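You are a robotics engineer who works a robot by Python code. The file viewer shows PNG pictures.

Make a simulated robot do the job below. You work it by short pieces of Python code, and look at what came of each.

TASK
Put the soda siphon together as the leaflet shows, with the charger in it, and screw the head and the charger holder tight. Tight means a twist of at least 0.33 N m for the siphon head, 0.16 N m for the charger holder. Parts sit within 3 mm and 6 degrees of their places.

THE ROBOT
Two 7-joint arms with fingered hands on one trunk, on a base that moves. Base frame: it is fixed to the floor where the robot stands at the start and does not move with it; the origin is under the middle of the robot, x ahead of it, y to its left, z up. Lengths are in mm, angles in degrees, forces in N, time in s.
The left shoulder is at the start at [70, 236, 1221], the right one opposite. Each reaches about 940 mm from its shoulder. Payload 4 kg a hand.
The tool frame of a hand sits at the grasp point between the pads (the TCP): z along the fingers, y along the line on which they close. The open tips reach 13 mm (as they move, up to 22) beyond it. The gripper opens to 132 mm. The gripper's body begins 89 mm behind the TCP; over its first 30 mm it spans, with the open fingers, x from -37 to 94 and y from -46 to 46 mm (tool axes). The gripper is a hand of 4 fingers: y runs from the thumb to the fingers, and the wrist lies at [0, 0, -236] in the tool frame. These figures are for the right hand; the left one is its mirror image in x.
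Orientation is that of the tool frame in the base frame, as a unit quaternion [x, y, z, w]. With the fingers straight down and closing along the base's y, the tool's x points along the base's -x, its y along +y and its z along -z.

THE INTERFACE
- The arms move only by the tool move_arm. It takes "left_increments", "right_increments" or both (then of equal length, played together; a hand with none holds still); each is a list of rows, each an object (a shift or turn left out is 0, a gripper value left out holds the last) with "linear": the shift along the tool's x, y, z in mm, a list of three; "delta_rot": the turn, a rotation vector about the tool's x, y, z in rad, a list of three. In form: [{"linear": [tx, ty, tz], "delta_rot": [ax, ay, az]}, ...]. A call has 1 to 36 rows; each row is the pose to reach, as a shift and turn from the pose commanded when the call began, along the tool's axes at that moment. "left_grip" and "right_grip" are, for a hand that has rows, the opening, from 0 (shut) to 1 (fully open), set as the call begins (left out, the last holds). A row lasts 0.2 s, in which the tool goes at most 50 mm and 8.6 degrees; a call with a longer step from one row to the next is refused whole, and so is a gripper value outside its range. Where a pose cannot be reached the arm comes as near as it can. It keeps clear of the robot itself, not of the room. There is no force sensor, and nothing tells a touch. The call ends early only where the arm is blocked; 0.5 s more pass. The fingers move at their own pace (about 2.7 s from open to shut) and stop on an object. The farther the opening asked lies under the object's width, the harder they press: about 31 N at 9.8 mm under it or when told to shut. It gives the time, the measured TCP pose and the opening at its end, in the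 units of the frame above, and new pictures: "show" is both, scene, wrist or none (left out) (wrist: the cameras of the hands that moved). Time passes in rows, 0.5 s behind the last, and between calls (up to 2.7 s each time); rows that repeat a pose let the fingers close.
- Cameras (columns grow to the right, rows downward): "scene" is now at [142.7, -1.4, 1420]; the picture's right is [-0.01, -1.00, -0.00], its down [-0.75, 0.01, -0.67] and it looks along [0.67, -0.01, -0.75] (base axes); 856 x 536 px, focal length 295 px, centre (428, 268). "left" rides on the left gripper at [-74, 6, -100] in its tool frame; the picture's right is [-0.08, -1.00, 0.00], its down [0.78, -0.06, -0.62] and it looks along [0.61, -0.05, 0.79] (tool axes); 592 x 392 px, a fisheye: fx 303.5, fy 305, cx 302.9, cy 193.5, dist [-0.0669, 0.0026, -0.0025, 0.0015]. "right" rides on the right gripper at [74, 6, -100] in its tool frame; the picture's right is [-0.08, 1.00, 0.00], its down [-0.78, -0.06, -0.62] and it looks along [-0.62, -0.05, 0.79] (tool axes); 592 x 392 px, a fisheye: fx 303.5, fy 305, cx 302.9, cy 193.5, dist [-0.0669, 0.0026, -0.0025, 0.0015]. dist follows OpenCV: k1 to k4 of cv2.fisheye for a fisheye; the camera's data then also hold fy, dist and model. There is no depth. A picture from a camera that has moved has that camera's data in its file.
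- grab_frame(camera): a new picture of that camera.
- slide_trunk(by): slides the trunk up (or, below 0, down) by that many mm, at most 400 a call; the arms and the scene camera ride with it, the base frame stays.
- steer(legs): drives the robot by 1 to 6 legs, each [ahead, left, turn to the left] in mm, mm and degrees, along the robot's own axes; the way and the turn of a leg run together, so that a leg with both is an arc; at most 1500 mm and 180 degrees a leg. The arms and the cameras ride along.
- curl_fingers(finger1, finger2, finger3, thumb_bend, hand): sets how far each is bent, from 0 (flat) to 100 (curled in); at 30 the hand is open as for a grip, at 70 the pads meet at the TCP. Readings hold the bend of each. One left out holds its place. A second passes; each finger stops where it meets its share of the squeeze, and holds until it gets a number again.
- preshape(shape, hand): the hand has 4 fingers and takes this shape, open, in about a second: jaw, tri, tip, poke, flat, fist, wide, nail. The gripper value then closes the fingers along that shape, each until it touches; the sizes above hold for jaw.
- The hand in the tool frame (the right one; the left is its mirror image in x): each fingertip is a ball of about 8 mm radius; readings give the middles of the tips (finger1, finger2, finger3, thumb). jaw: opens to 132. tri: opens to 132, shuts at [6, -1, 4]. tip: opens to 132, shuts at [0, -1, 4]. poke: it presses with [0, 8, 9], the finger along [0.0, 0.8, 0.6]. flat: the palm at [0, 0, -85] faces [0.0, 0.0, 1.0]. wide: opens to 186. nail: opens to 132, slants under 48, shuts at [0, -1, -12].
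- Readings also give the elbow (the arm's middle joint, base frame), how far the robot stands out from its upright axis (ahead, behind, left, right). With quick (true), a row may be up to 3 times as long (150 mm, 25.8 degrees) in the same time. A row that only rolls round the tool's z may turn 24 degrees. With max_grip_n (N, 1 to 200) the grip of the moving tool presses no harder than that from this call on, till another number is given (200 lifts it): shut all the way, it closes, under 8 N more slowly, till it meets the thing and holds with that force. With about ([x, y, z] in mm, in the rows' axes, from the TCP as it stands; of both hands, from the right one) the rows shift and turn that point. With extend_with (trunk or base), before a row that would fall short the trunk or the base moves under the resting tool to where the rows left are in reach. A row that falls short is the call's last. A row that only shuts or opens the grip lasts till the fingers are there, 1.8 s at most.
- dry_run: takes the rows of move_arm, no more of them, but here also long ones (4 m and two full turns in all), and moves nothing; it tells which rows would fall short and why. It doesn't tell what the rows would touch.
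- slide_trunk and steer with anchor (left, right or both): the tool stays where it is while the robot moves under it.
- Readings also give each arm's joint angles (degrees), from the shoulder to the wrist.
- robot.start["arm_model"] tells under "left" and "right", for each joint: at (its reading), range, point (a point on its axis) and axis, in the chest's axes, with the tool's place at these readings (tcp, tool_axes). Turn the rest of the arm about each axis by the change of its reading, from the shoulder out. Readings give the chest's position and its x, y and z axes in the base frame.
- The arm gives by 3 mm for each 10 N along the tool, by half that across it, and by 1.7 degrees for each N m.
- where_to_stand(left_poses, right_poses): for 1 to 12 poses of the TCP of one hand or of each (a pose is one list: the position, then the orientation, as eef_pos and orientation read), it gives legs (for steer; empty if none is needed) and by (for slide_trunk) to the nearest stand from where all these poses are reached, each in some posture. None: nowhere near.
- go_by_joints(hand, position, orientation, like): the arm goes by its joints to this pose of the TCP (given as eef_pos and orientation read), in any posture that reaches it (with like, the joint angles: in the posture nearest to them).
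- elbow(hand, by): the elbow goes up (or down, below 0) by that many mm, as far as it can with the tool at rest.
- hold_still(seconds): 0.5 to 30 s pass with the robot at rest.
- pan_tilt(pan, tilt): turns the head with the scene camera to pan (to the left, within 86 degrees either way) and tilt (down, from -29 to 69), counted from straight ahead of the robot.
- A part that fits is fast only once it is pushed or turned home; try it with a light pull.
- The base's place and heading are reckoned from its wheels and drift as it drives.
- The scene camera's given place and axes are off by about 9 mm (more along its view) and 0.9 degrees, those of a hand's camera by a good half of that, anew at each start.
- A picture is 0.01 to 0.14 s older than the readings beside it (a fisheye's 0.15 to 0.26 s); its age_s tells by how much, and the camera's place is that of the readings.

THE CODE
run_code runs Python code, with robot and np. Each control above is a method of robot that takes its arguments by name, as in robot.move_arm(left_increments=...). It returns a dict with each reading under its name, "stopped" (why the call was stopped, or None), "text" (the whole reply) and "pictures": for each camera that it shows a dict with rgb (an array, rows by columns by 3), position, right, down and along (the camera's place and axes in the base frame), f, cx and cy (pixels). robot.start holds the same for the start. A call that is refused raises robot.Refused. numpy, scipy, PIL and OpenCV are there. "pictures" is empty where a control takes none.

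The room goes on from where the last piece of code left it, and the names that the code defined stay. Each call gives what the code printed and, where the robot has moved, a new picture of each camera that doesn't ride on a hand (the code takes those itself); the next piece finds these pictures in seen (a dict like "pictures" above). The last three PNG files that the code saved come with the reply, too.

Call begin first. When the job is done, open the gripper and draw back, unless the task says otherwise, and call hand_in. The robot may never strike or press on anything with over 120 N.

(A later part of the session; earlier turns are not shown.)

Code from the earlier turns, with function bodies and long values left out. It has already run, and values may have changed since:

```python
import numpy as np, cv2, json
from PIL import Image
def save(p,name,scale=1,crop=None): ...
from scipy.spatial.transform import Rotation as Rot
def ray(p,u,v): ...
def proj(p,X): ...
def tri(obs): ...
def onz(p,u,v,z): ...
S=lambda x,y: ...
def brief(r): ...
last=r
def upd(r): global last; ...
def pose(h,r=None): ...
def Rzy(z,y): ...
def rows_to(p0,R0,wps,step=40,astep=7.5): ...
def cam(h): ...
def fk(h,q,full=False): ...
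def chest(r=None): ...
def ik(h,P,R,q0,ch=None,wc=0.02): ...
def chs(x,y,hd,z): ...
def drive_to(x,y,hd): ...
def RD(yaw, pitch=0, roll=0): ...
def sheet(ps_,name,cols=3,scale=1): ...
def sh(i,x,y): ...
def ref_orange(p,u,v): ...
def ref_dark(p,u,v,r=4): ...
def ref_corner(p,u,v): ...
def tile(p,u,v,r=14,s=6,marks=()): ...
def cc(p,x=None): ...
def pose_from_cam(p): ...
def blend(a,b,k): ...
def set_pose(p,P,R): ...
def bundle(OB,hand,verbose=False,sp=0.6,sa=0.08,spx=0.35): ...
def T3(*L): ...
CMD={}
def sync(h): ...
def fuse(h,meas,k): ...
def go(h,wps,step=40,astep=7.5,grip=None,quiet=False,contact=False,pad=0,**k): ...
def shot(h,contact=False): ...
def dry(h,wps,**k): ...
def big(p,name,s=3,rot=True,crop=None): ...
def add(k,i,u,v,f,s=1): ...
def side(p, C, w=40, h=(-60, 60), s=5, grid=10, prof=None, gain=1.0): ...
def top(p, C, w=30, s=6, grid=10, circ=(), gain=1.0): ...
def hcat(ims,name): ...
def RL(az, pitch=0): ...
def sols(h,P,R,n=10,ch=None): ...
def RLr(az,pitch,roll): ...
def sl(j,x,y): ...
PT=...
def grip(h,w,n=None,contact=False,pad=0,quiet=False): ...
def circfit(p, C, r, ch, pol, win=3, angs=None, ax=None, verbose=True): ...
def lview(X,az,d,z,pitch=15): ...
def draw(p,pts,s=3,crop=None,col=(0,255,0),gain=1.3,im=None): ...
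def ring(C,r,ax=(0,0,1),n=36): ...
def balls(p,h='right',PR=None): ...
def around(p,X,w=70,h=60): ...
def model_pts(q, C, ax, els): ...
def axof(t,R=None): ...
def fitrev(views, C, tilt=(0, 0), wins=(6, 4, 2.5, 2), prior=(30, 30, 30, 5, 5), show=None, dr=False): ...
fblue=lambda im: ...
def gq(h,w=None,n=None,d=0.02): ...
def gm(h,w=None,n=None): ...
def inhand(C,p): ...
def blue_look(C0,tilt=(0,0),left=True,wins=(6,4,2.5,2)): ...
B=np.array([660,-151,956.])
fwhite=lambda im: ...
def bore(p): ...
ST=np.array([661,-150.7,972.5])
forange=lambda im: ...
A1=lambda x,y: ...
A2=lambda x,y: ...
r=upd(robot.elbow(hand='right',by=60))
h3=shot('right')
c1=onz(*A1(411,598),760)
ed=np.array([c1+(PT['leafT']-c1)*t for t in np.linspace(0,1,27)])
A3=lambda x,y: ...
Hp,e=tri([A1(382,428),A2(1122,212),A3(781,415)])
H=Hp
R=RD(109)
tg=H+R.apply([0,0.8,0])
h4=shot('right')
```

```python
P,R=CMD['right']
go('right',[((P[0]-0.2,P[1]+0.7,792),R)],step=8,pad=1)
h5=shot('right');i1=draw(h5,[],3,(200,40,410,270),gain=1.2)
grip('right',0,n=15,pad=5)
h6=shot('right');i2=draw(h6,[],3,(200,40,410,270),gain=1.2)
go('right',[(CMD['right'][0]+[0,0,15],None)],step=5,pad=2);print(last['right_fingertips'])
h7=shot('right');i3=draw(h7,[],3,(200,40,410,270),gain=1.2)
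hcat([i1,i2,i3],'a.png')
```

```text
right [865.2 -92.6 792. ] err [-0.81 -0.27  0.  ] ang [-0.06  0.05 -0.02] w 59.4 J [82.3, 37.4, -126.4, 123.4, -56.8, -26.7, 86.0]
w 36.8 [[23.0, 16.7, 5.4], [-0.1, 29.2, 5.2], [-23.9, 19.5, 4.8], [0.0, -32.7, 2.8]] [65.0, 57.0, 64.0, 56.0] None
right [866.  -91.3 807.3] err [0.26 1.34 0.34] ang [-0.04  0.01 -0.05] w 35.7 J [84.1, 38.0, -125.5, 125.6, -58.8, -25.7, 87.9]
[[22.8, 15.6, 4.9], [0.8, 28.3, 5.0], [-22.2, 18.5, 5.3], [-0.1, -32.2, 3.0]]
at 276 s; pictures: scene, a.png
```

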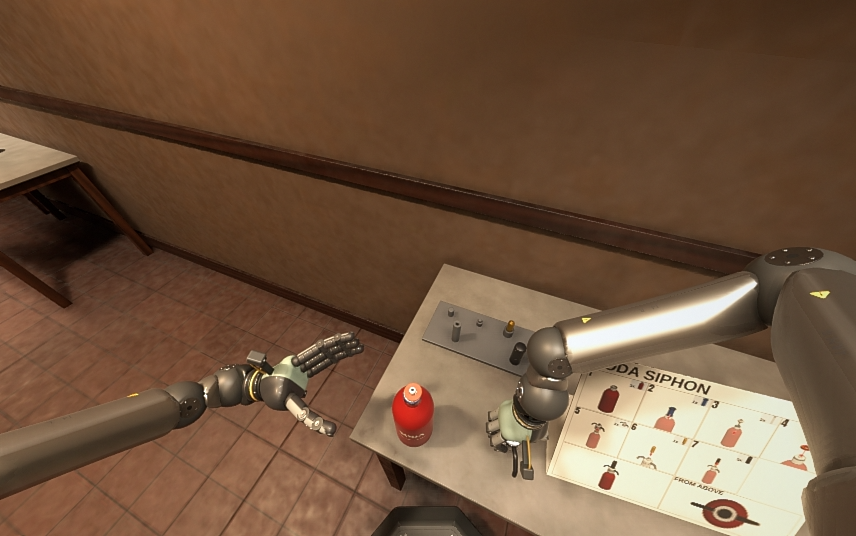

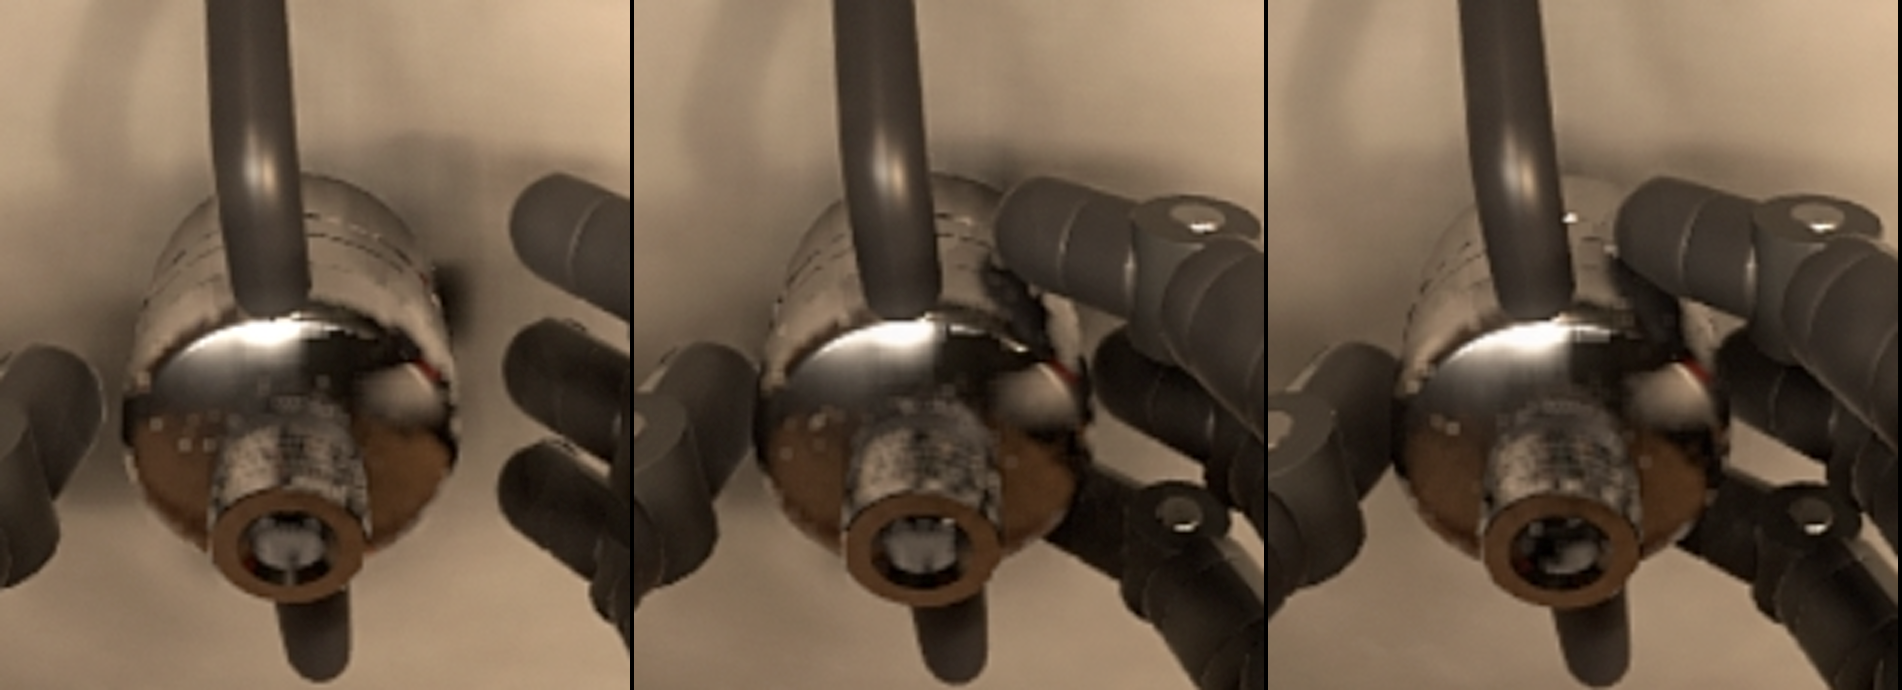

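```python
PV2,RV2=lview(B,20,225,985,15)
go('left',[(PV2,RV2)],pad=1)
P,R=CMD['right']
go('right',[((820,-95,840),R,15),((790,-90,1000),R,25),((760,-100,1040),R,25),((660.5,-150.5,1040),RD(110),20),((660.5,-150.5,1018),RD(110),8)],pad=2)
a=shot('right');b=shot('left')
hcat([draw(a,ring([660.5,-150.5,933],17),3,(200,20,410,270),gain=1.3),side(b,ST,80,(-50,75),6,gain=1.5)],'a.png')
```

```text
left [ 562.  -195.8  939.9] err [ 2.61 -1.79  0.5 ] ang [ 0.23  0.11 -0.01] w 131.8 J [29.0, 59.7, -81.4, 90.5, 2.4, 74.4, 129.6]
right [ 660.5 -152.4 1018.4] err [ 0.  -1.9  0.4] ang [0.16 0.03 0.04] w 35.6 J [112.6, 5.2, -105.5, 120.2, -67.3, 12.6, 119.6]
at 282 s; pictures: scene, a.png
```

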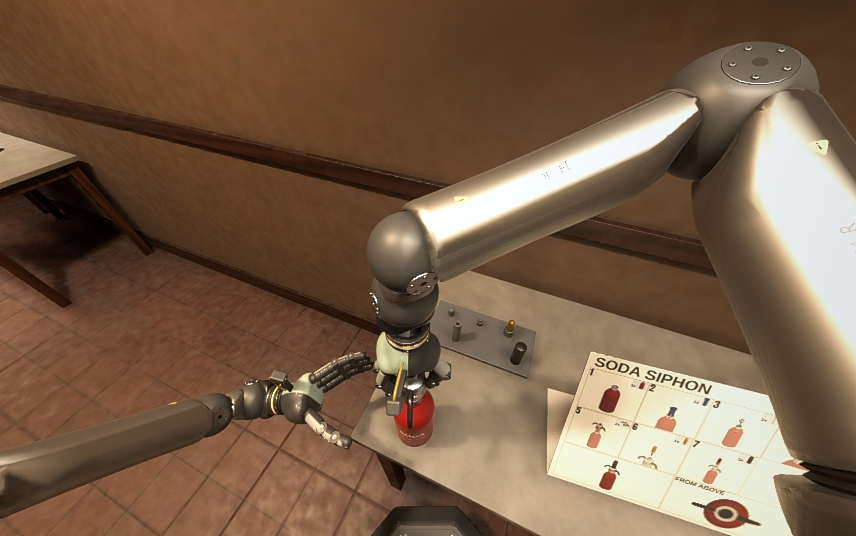

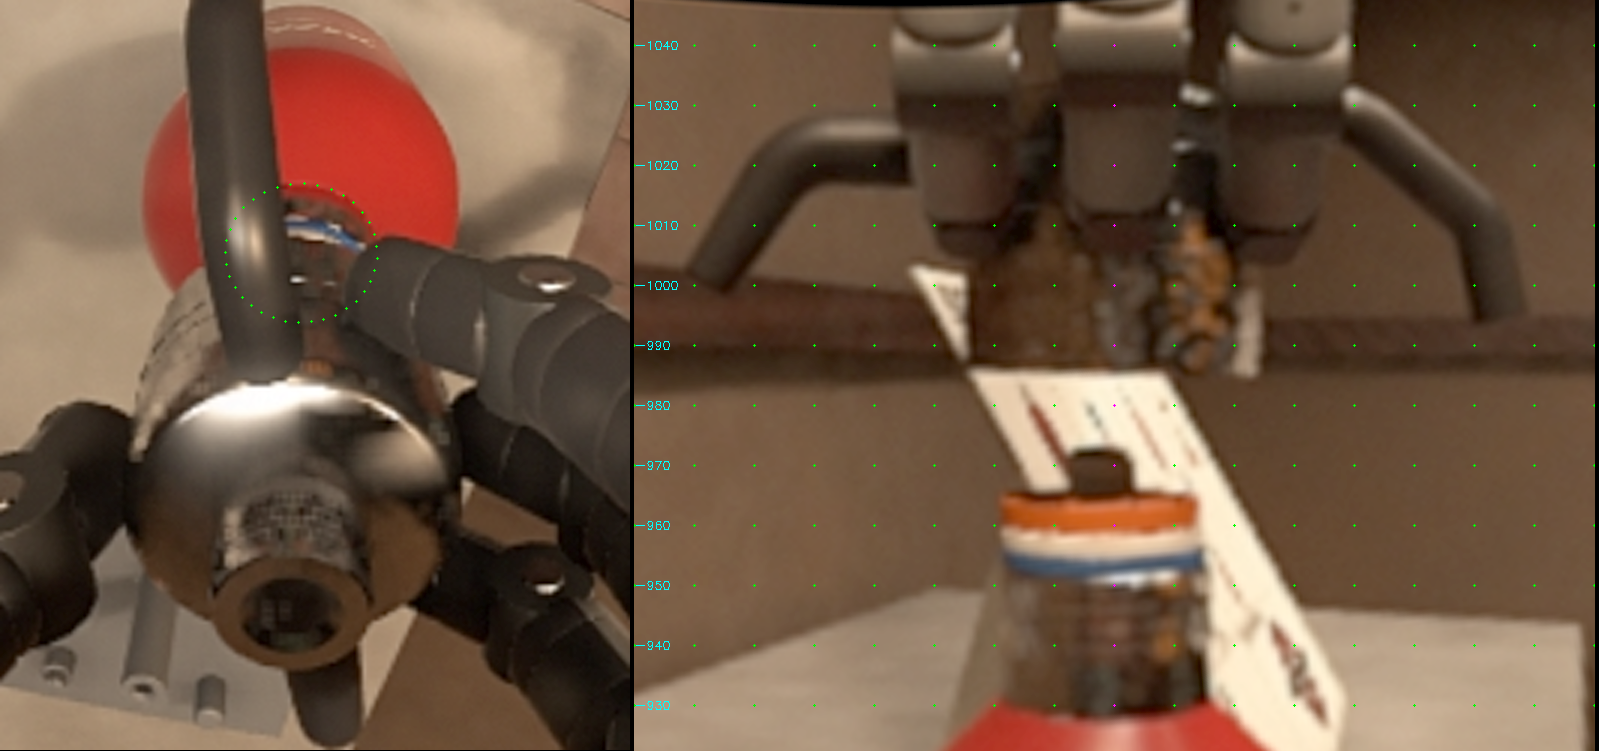

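```python
P,R=CMD['right']
go('right',[(P+[-0.7,1.9,-8],R)],step=4,pad=1)
b=shot('left');i1=side(b,ST,45,(-45,40),8,gain=1.5)
wp=[lview(B,az,235,985,15) for az in(35,50,65,75)]
dry('left',wp,step=40,astep=8)
go('left',wp,pad=1);b2=shot('left')
hcat([i1,side(b2,ST,45,(-45,40),8,gain=1.5)],'a.png')
```

```text
right [ 660.7 -151.1 1009.7] err [ 0.86 -2.04 -0.48] ang [0.11 0.01 0.03] w 35.6 J [111.7, 5.0, -106.4, 119.6, -67.0, 11.5, 119.1]
8 every row is in reach
left fingertips at the last pose, as now bent (base frame): [[563.0, -250.0, 964.0], [564.0, -244.0, 942.0], [566.0, -239.0, 919.0], [709.0, -284.0, 941.0]]
left [ 636.5 -268.6  941.3] err [ 1.57 -0.86  1.9 ] ang [-0.42 -0.11  0.38] w 131.8 J [-18.7, 54.1, -74.7, 114.0, 53.6, 41.1, 112.0]
at 285 s; pictures: scene, a.png
```

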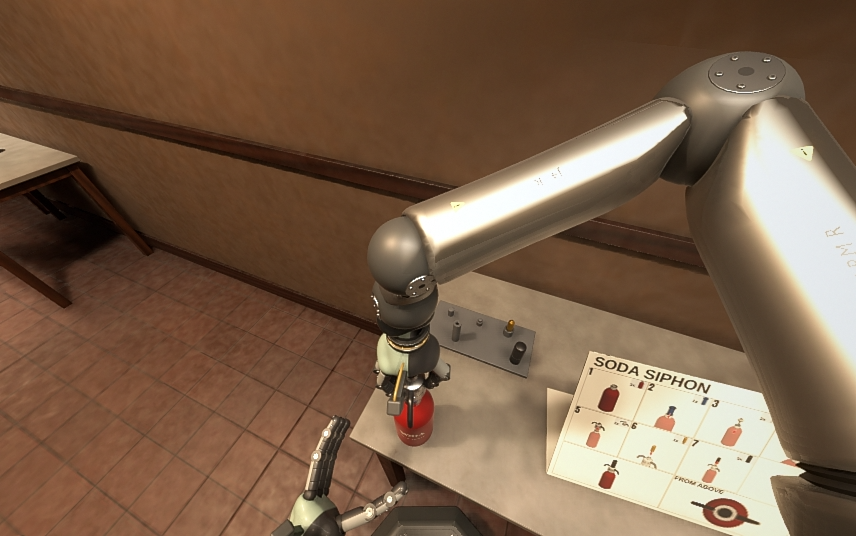

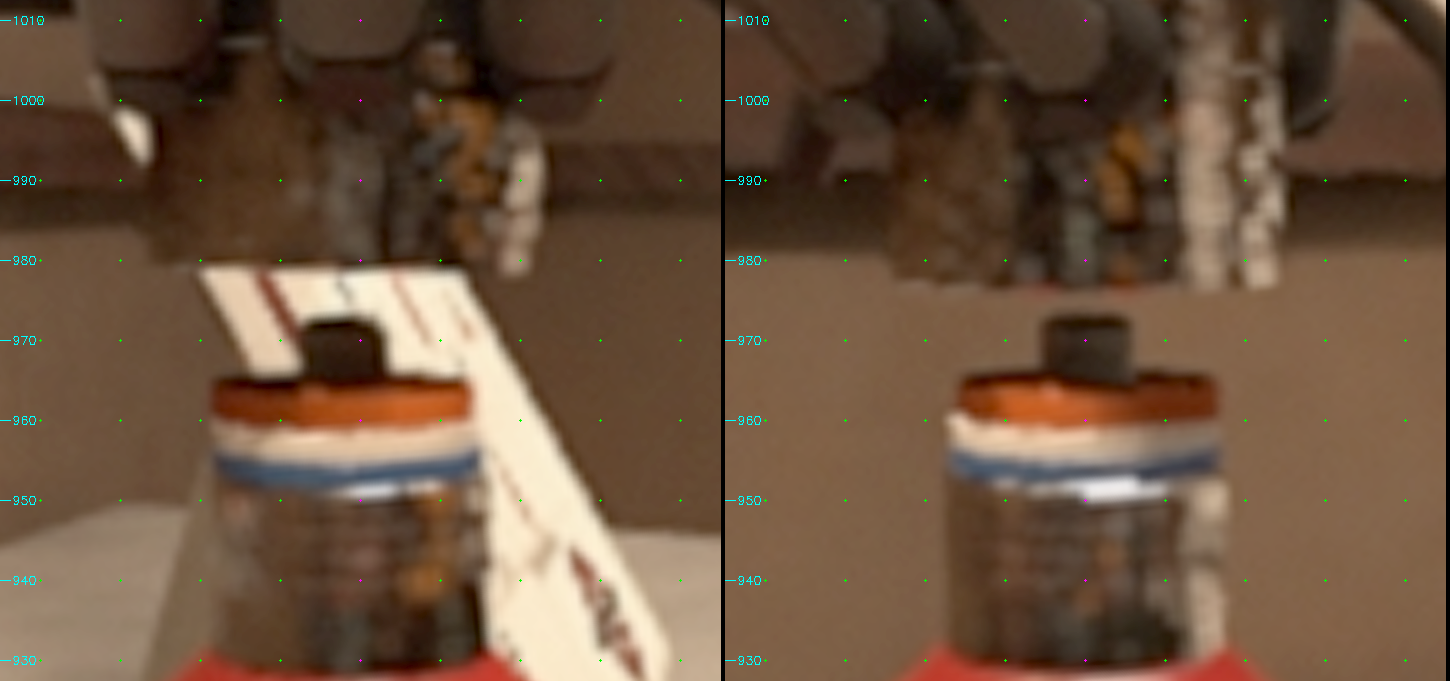

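```python
P,R=CMD['right'];d=np.array([np.cos(np.radians(20)),np.sin(np.radians(20)),0]);dR=Rot.from_rotvec(-np.radians(0.8)*d)
piv=P-[0,0,32];P=piv+dR.apply(P-piv);R=dR*R
ims=[];hs=[]
for dz in(-16,-24,-29):
    go('right',[(P+[0,0,dz],R)],step=3,pad=1,contact=True);b=shot('left');a=shot('right',True)
    ims.append(side(b,ST,35,(-50,40),8,gain=1.5));hs.append(draw(a,[],2,(200,20,410,270),gain=1.3));print(a['P'],last['right_fingertips'])
hcat(ims,'a.png');hcat(hs,'b.png')
```

```text
right [ 659.7 -148.1  993. ] err [-0.12  0.85 -1.11] ang [ 0.33 -0.05  0.03] w 35.6 J [110.0, 4.3, -108.7, 118.3, -65.6, 10.0, 117.9]
[ 659.72 -148.12  993.03] [[22.8, 15.6, 4.9], [0.8, 28.3, 5.0], [-22.2, 18.5, 5.3], [-0.1, -32.2, 3.0]]
right [ 658.3 -149.1  985.1] err [-1.52 -0.15 -1.01] ang [0.3  0.11 0.03] w 35.6 J [109.0, 4.0, -109.4, 117.9, -65.2, 8.9, 117.7]
[ 658.88 -148.63  985.09] [[22.8, 15.6, 4.9], [0.8, 28.3, 5.0], [-22.2, 18.5, 5.3], [-0.1, -32.2, 3.0]]
right [ 660.  -148.7  981.4] err [0.18 0.25 0.29] ang [0.3  0.11 0.03] w 35.7 J [108.6, 4.0, -109.8, 117.9, -65.0, 8.3, 117.5]
[ 659.71 -148.62  981.65] [[22.8, 15.6, 4.9], [0.8, 28.3, 5.0], [-22.2, 18.5, 5.3], [-0.1, -32.2, 3.0]]
at 288 s; pictures: scene, a.png, b.png
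```

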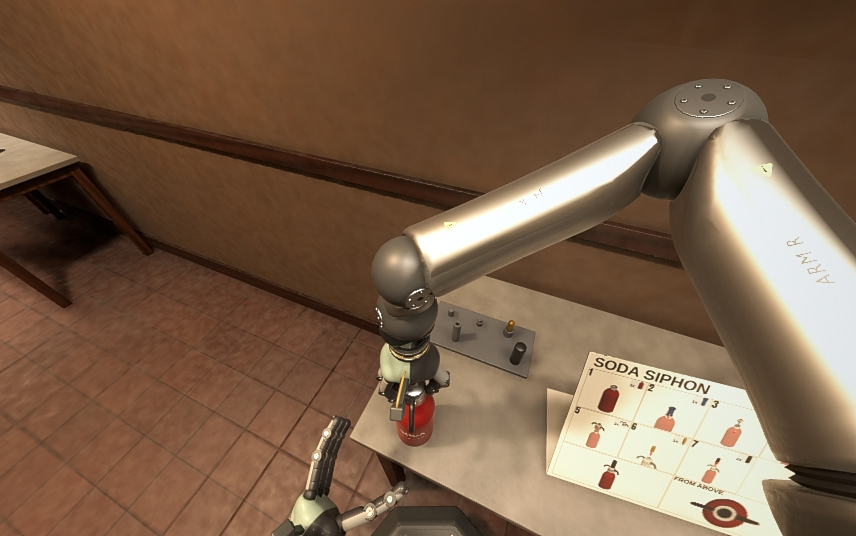

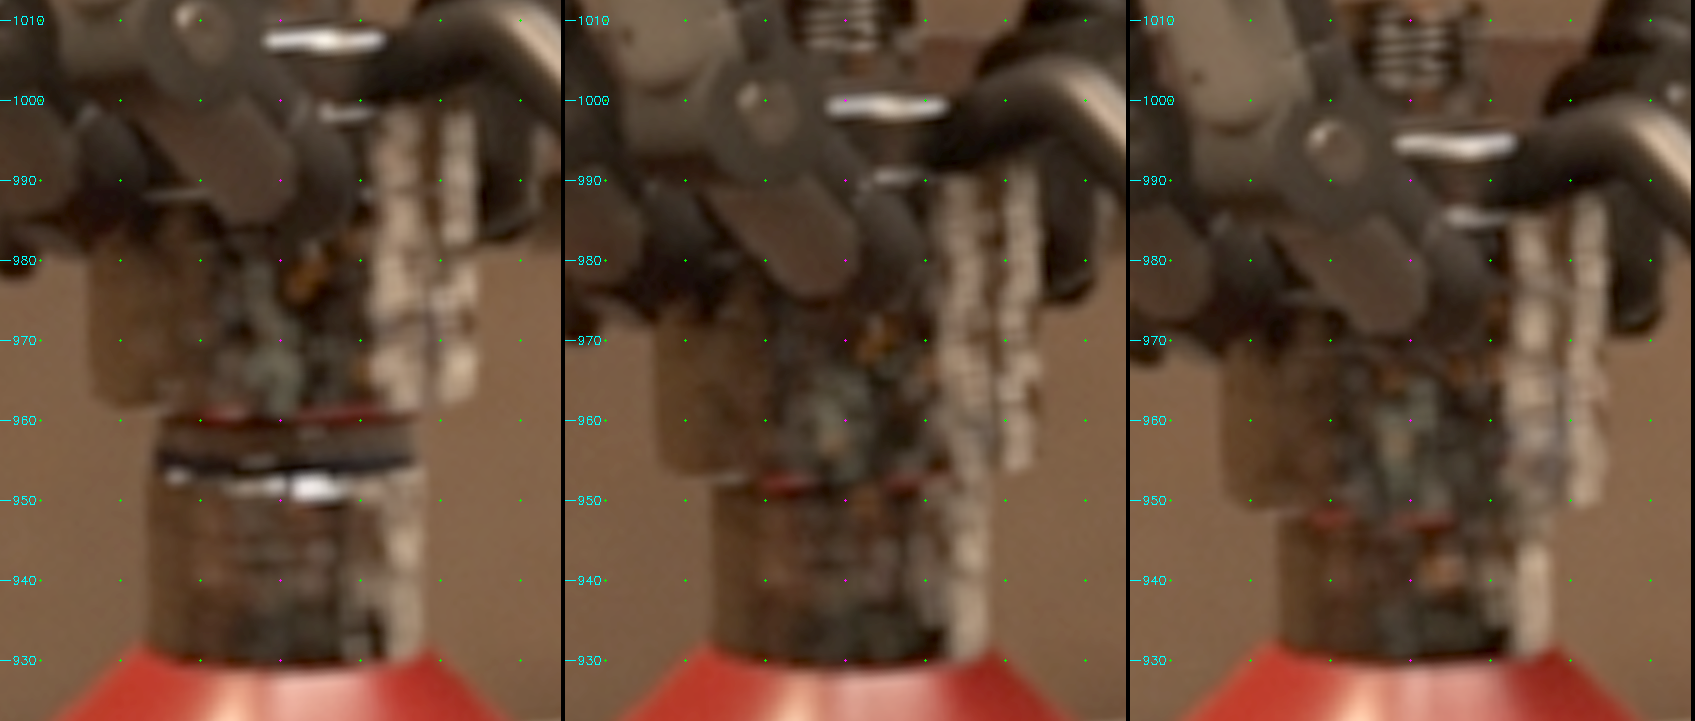

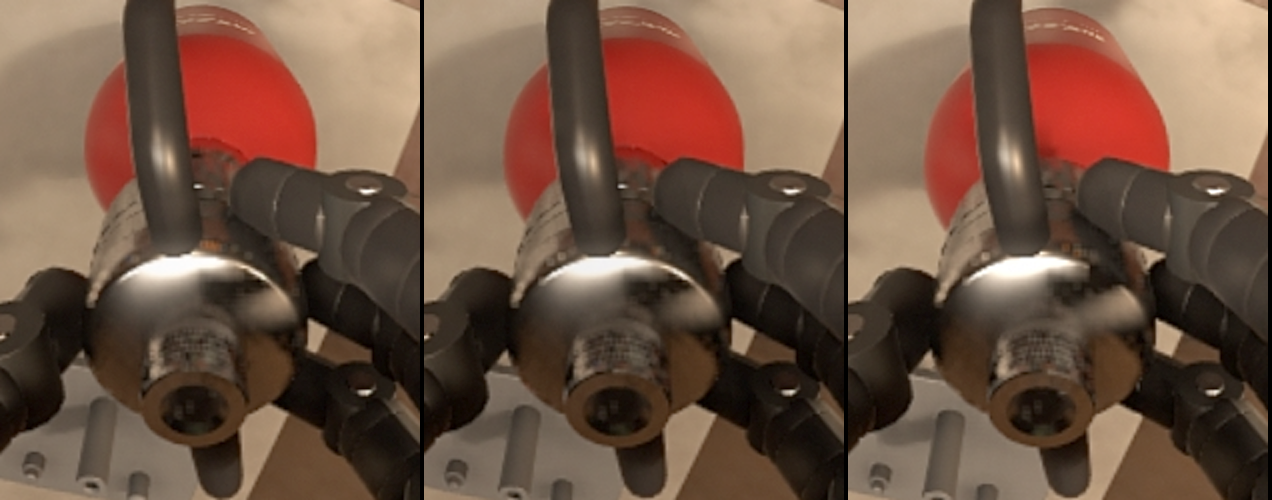

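```python
def shift(p,q,box):
    x0,y0,x1,y1=box;m=12
    A=cv2.resize(p['rgb'][y0:y1,x0:x1].astype(np.float32),None,fx=5,fy=5,interpolation=cv2.INTER_CUBIC)
    Bq=cv2.resize(q['rgb'][max(y0-m,0):y1+m,x0-m:x1+m].astype(np.float32),None,fx=5,fy=5,interpolation=cv2.INTER_CUBIC)
    r=cv2.matchTemplate(Bq,A,cv2.TM_CCOEFF_NORMED);_,v,_,l=cv2.minMaxLoc(r);return np.array([l[0]/5-m,l[1]/5-min(m,y0),v])
b0,a0=b,a
u,v=proj(cc(b0),[660.5,-150.5,950]);u,v=int(u),int(v);boxL=(u-38,v-12,u-18,v+5);boxR=(265,205,330,250)
ims=[]
for dz in(-31,-33):
    go('right',[(P+[0,0,dz],R)],step=2,pad=1,contact=True);b=shot('left');a=shot('right',True)
    print(a['P'],'L',shift(b0,b,boxL),'R',shift(a0,a,boxR),last['right_fingertips']);ims.append(side(b,ST,35,(-50,40),8,gain=1.5))
hcat(ims,'a.png')
```

```text
right [ 659.6 -150.3  980.8] err [-0.22 -1.35  1.69] ang [0.27 0.27 0.03] w 35.8 J [108.5, 3.9, -109.8, 117.8, -65.0, 8.2, 117.6]
[ 659.59 -150.07  980.72] L [-0.8   2.8   0.96] R [-0.2   0.6   0.98] [[22.8, 15.6, 4.9], [0.8, 28.3, 5.0], [-22.2, 18.5, 5.3], [-0.1, -32.2, 3.0]]
right [ 659.5 -150.1  980.5] err [-0.32 -1.15  3.39] ang [0.27 0.27 0.03] w 35.8 J [108.4, 3.9, -109.9, 117.8, -65.0, 8.1, 117.4]
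[ 659.52 -149.82  980.42] L [-0.8   2.6   0.98] R [-0.2   1.4   0.99] [[22.8, 15.6, 4.9], [0.8, 28.3, 5.0], [-22.7, 18.2, 3.7], [-0.1, -32.2, 3.0]]
at 289 s; pictures: scene, a.png
```

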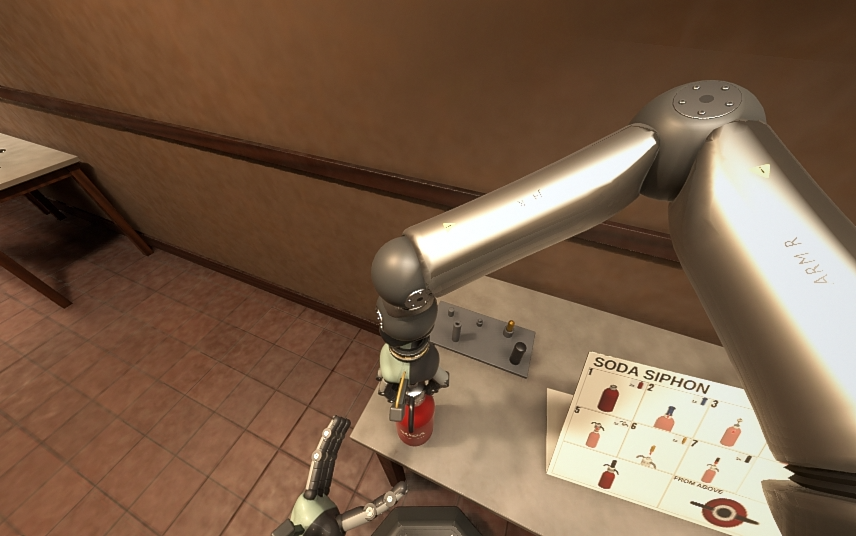

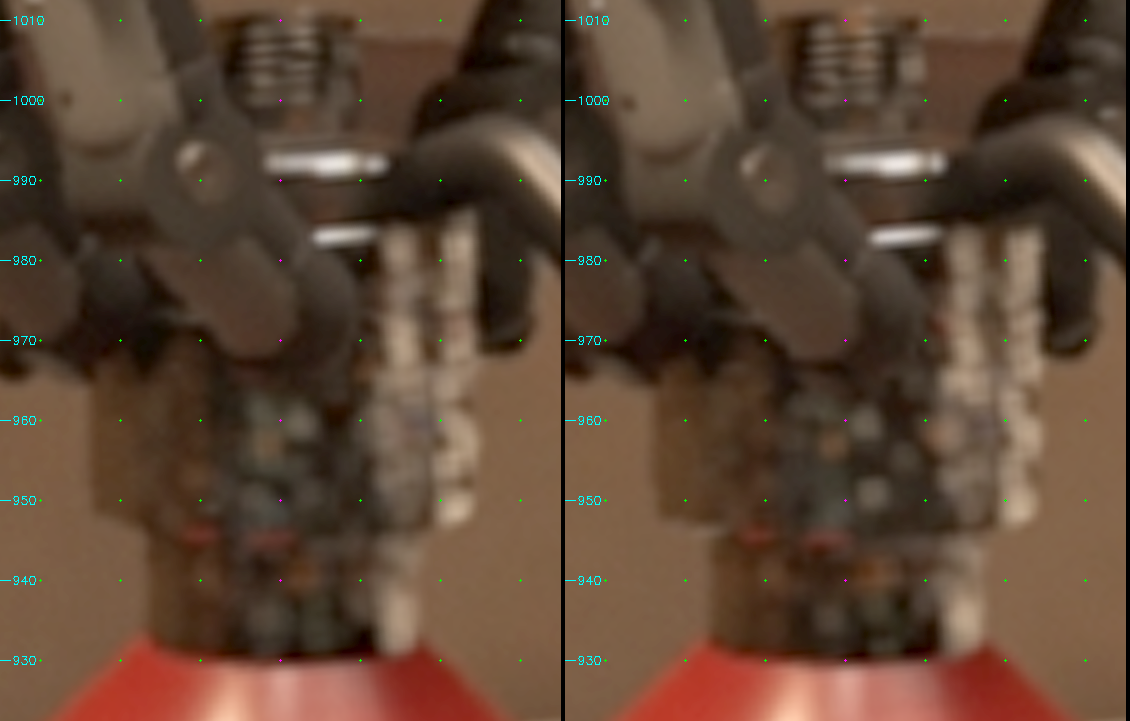

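```python
def screw_wps(h,ax_pt,dth,dz,st=7.5):
    P,R=CMD[h];n=int(np.ceil(abs(dth)/st));w=[]
    for i in range(1,n+1):
        Q=Rot.from_euler('z',dth*i/n,degrees=True);c=np.array([ax_pt[0],ax_pt[1],P[2]])
        w.append((c+Q.apply(P-c)+[0,0,dz*i/n],Q*R))
    return w
def yaw_of(R): f=-R.apply([1,0,0]);return np.degrees(np.arctan2(f[1],f[0]))%360
P,R=CMD['right'];AX=P+R.apply([-0.9,-2,0]);print(AX)
b1=b;a1=a
go('right',screw_wps('right',AX,-40,0.5,5),astep=8,pad=1,contact=True);b=shot('left');a=shot('right',True)
print(a['P'],yaw_of(a['Rh']),yaw_of(CMD['right'][1]),'R',shift(a1,a,boxR),last['right_fingertips'])
hcat([side(b1,ST,50,(-180,45),4,gain=1.5),side(b,ST,50,(-180,45),4,gain=1.5),side(b,ST,35,(-50,40),8,gain=1.5),draw(a,[],2,(200,20,410,270),gain=1.3)],'a.png')
```

```text
[ 661.39 -147.42  977.1 ]
right [ 657.9 -148.8  979.7] err [-1.3  -1.22  2.09] ang [-0.01 -0.04  0.29] w 35.9 J [105.0, 5.3, -106.6, 117.1, -69.2, 6.9, 155.6]
[ 657.95 -148.82  979.89] 70.34792239181111 70.01769375294894 R [0.6  0.   0.89] [[22.8, 15.6, 4.9], [0.8, 28.3, 5.0], [-22.7, 18.2, 3.7], [-0.1, -32.2, 3.0]]
at 291 s; pictures: scene, a.png
```

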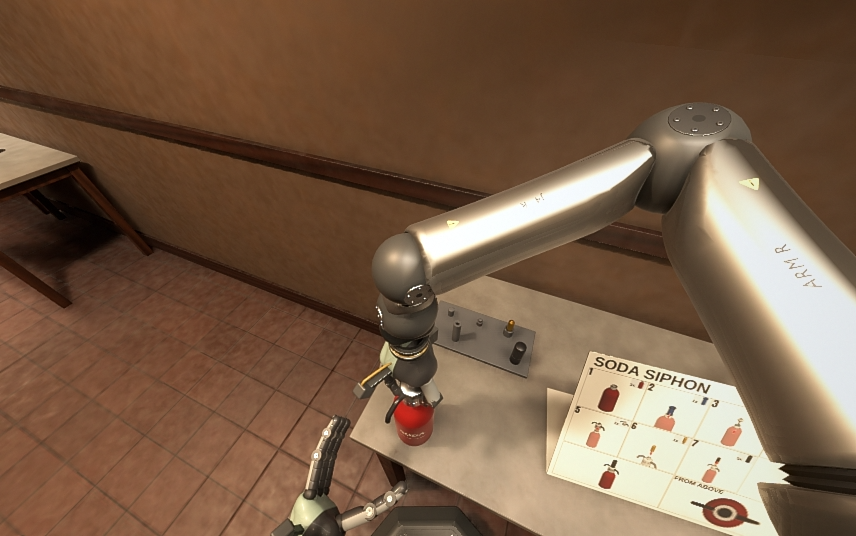

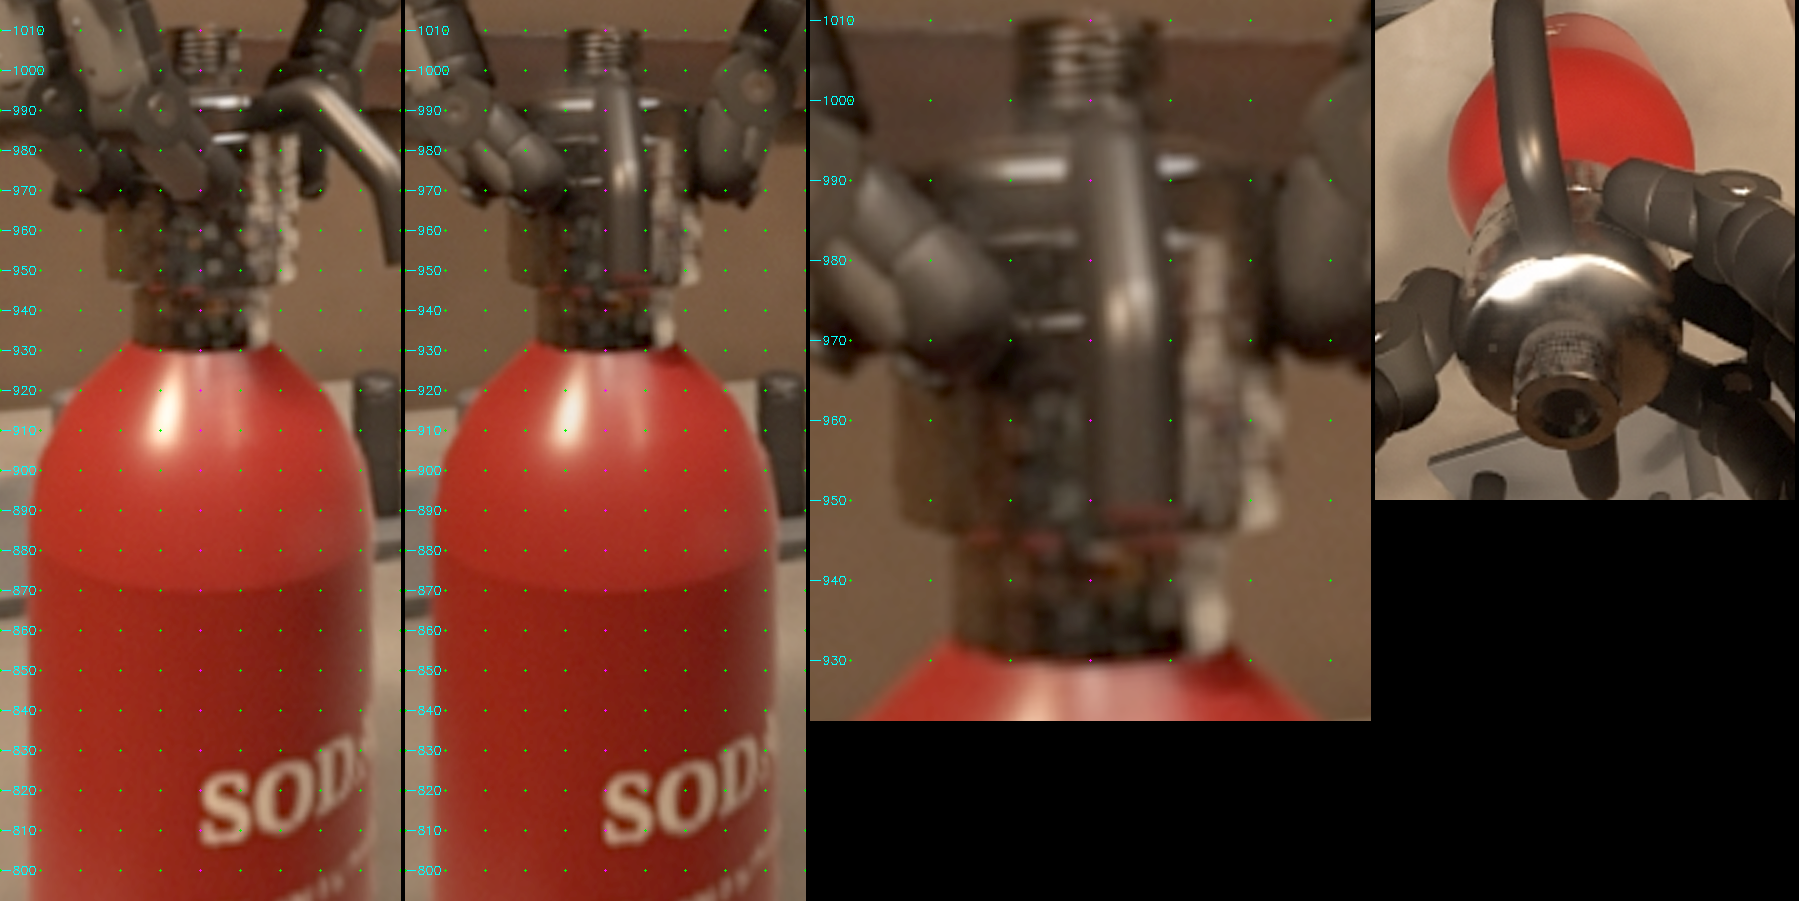

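```python
P,R=CMD['right']
go('right',[(P+[0,0,2],R)],pad=1,contact=True)
grip('right',66,pad=3)
go('right',[(P+[0,0,62],R)],step=15,pad=1)
b=shot('left');i0=side(b,ST,35,(-50,50),7,gain=1.5)
BX=np.array([661.4,-148.5,0]);AZ=55;dz_=np.array([np.cos(np.radians(AZ)),np.sin(np.radians(AZ)),0]);RH=RL(AZ,0)
go('left',[(BX-dz_*125+[0,0,900],RL(AZ,5)),(BX-dz_*100+[0,0,838],RH),(BX-dz_*45+[0,0,838],RH,15)],pad=1)
b=shot('left')
fred=lambda im:100*(im[...,0]-im[...,1]*.5-im[...,2]*.5)/(im.sum(2)/1.5+20)
ELB=[('side',-75,-5,43)]
C,ax=fitrev([(b,ELB,fred,2)],BX+[0,0,875],prior=(6,6,.01,.01,.01));print(inhand(C,b))
hcat([i0,draw(b,model_pts(cc(b),C,ax,ELB)[0],2,gain=1.3)],'a.png')
```

```text
right [ 659.1 -147.6  980.9] err [-0.1  -0.02  1.29] ang [-0.04 -0.2   0.19] w 35.9 J [106.0, 5.3, -107.0, 117.5, -68.5, 7.6, 156.0]
w 66.3 [[23.1, 41.1, 5.4], [-0.3, 41.1, 5.4], [-23.3, 40.6, 5.7], [0.4, -43.7, 3.0]] [50.0, 50.0, 50.0, 50.0] None
right [ 659.3 -146.4 1038.9] err [ 0.1   1.18 -0.71] ang [-0.04 -0.2   0.03] w 66.4 J [111.4, 7.3, -100.8, 118.7, -72.2, 15.2, 156.6]
left [ 634.6 -188.4  839.5] err [-0.99 -3.04  1.5 ] ang [ 0.15 -0.11 -0.2 ] w 131.8 J [2.0, 54.3, -74.8, 102.1, 24.2, 33.4, 118.9]
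fit C [ 664.41 -143.61  875.  ] tilt [ 0. -0.] dr -0.0 n [90] mad px 0.2
[-36.36   0.95  51.48]
at 297 s; pictures: scene, a.png
```

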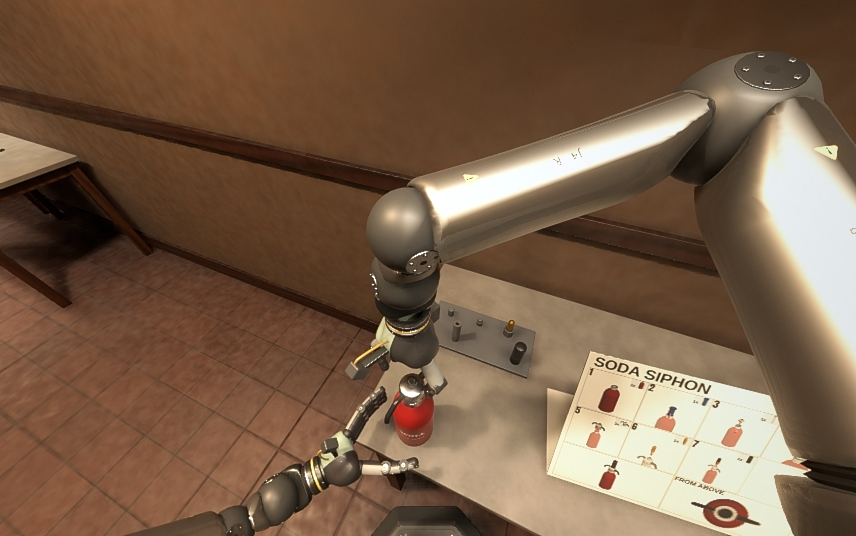

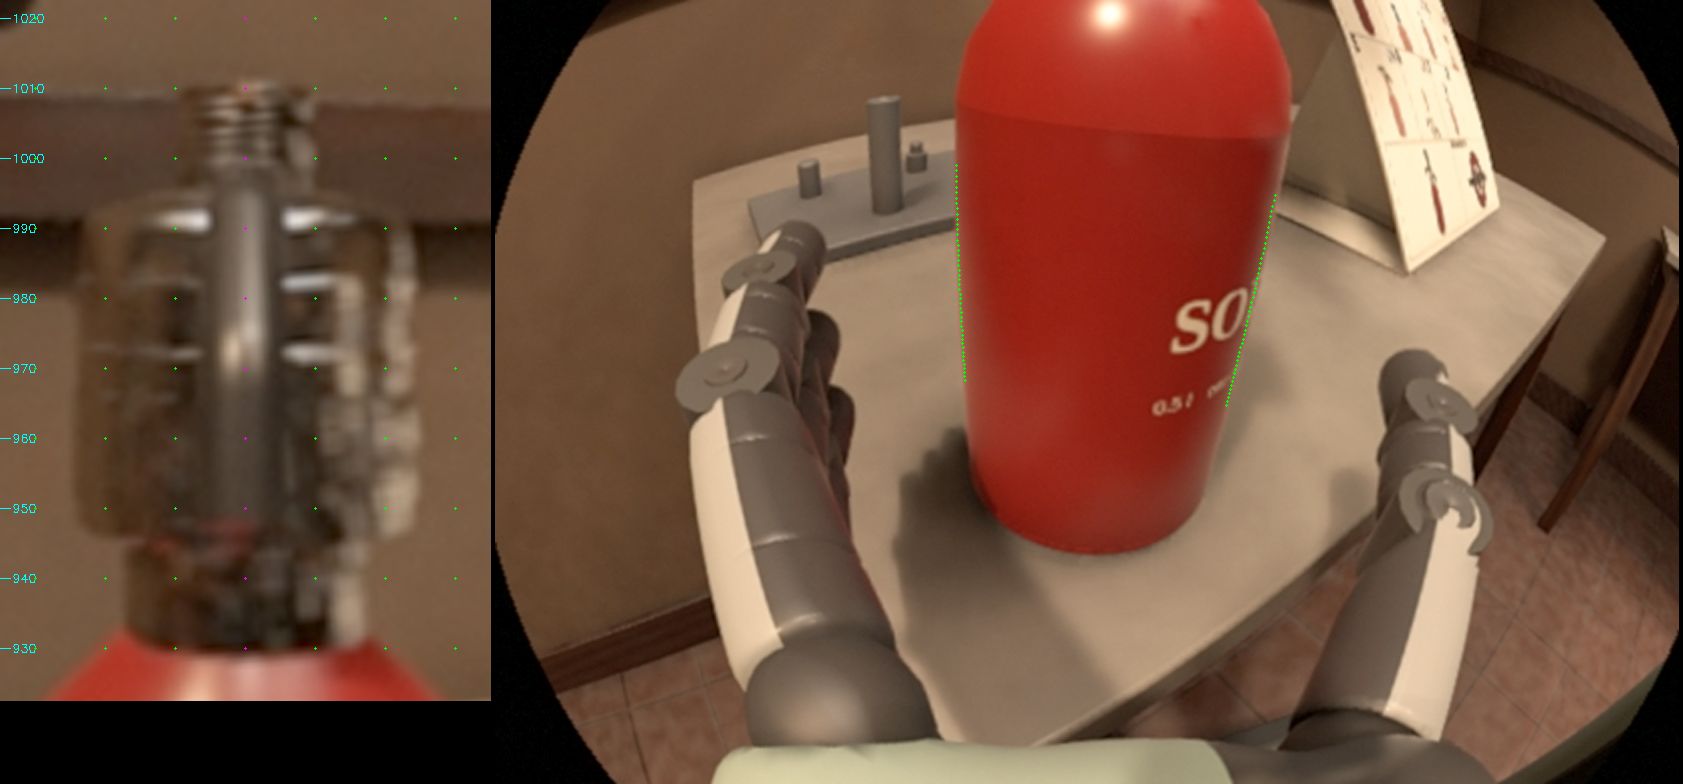

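```python
a_before=shot('right')
P,R=CMD['left']
go('left',[(P+R.apply([0,2,46]),R)],step=12,pad=1)
bb0=shot('left')
grip('left',100,pad=2)
grip('left',0,n=30,pad=6)
bb1=shot('left',True);a=shot('right');print(last['left_eef_pos'],CMD['left'][0])
u,v=proj(cc(a),[661.4,-148.5,1005]);box=(int(u)-25,int(v)-25,int(u)+25,int(v)+25);print('head shift px',shift(a_before,a,box))
hcat([draw(bb0,[],1.5),draw(bb1,[],1.5)],'a.png');hcat([draw(a,ring([661.4,-148.5,1010.4],9.5),3,(150,0,450,280))],'b.png')
```

```text
left [ 660.7 -147.5  839.2] err [ 0.32 -0.47  0.86] ang [ 0.   -0.06 -0.17] w 131.8 J [5.0, 48.9, -74.2, 100.7, 20.9, 29.0, 118.0]
w 99.4 [[-23.1, 57.7, 4.3], [-0.4, 57.8, 5.3], [22.4, 59.0, 5.1], [0.1, -58.5, 3.8]] [40.0, 40.0, 40.0, 40.0] None
w 76.6 [[-22.7, 47.2, 5.0], [-0.8, 47.0, 5.6], [23.0, 47.0, 5.4], [-0.5, -48.0, 3.5]] [47.0, 47.0, 47.0, 48.0] None
[661.3, -148.1, 839.7] [ 660.6  -146.95  838.4 ]
head shift px [ 0.   -0.2   0.99]
at 303 s; pictures: scene, a.png, b.png
```

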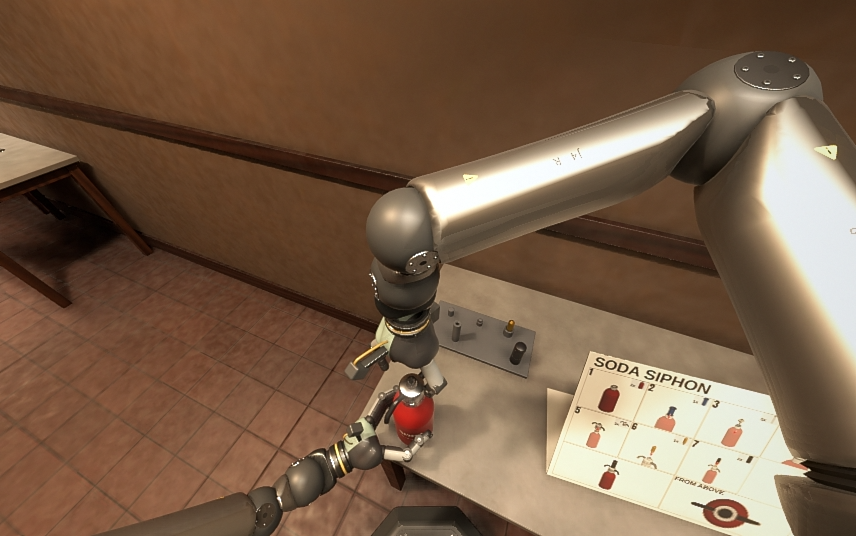

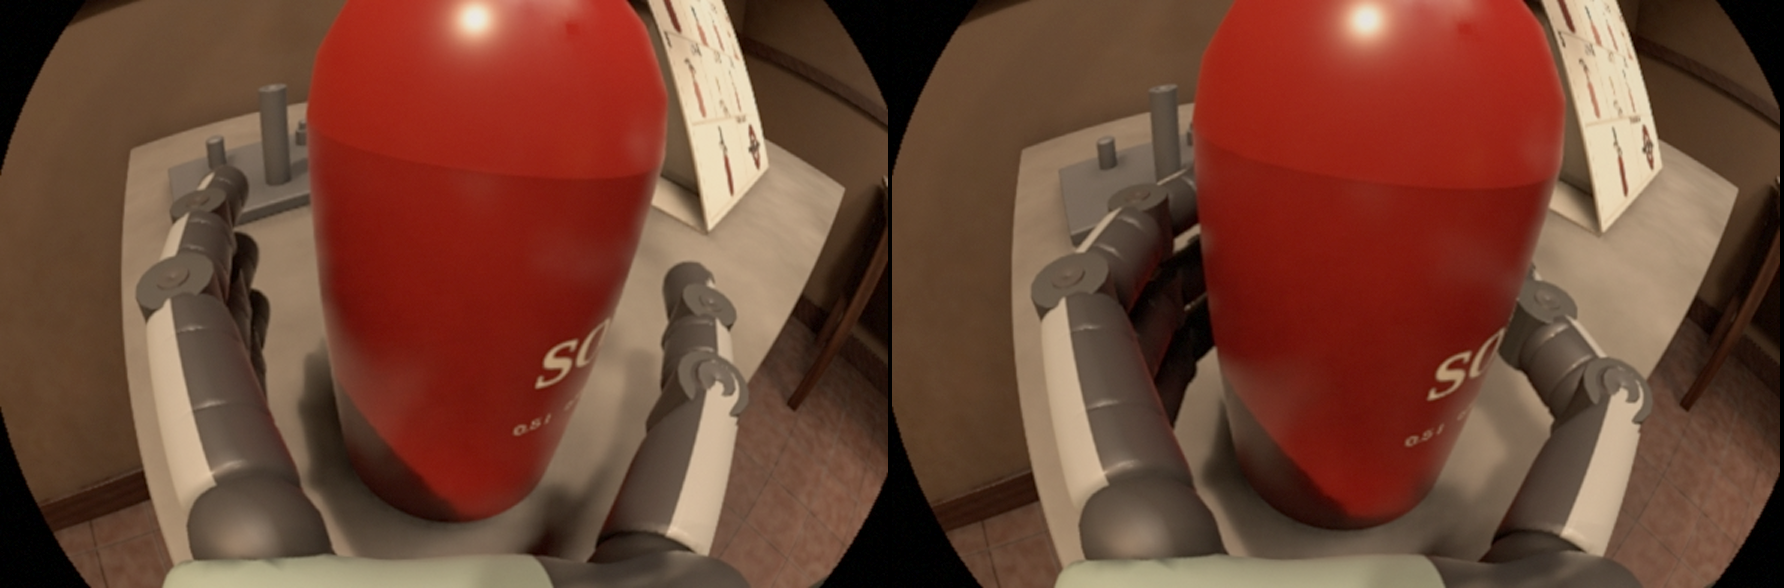

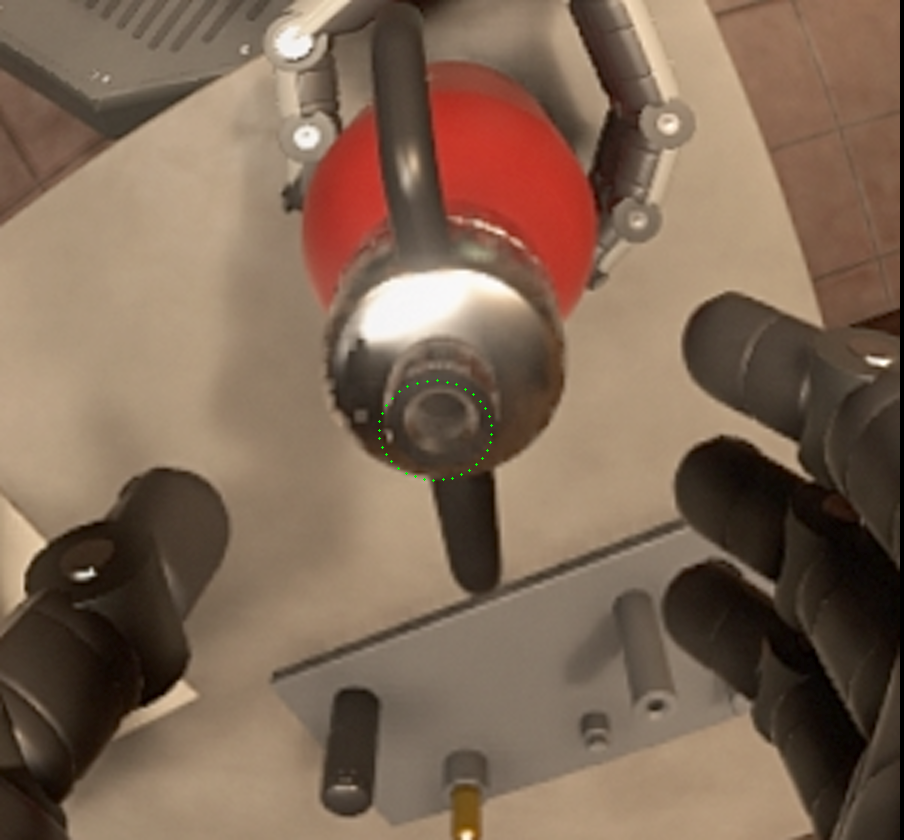

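```python
AXP=np.array([660,-150.2,0.])
def at_axis(yaw,z,off=(0,-1.2,0)):
    R=RD(yaw);return (AXP+[0,0,z]-R.apply(off),R)
go('right',[at_axis(160,1040),at_axis(250,1040)],pad=1)
a=shot('right')
def port(p,z,C0=None,v=True):
    C0=np.array([AXP[0],AXP[1],z]) if C0 is None else C0
    return top(p,C0,32,7,circ=[9.5,6,24],gain=1.4)
hcat([port(a,1010.4),port(a,990),draw(a,[],2,(150,0,450,280))],'a.png')
```

```text
right [ 661.  -149.7 1039.6] err [-0.13  0.91 -0.4 ] ang [ 0.   0.  -0.2] w 66.4 J [125.7, 2.6, -114.0, 121.4, -53.1, 19.6, -17.1]
at 309 s; pictures: scene, a.png
```

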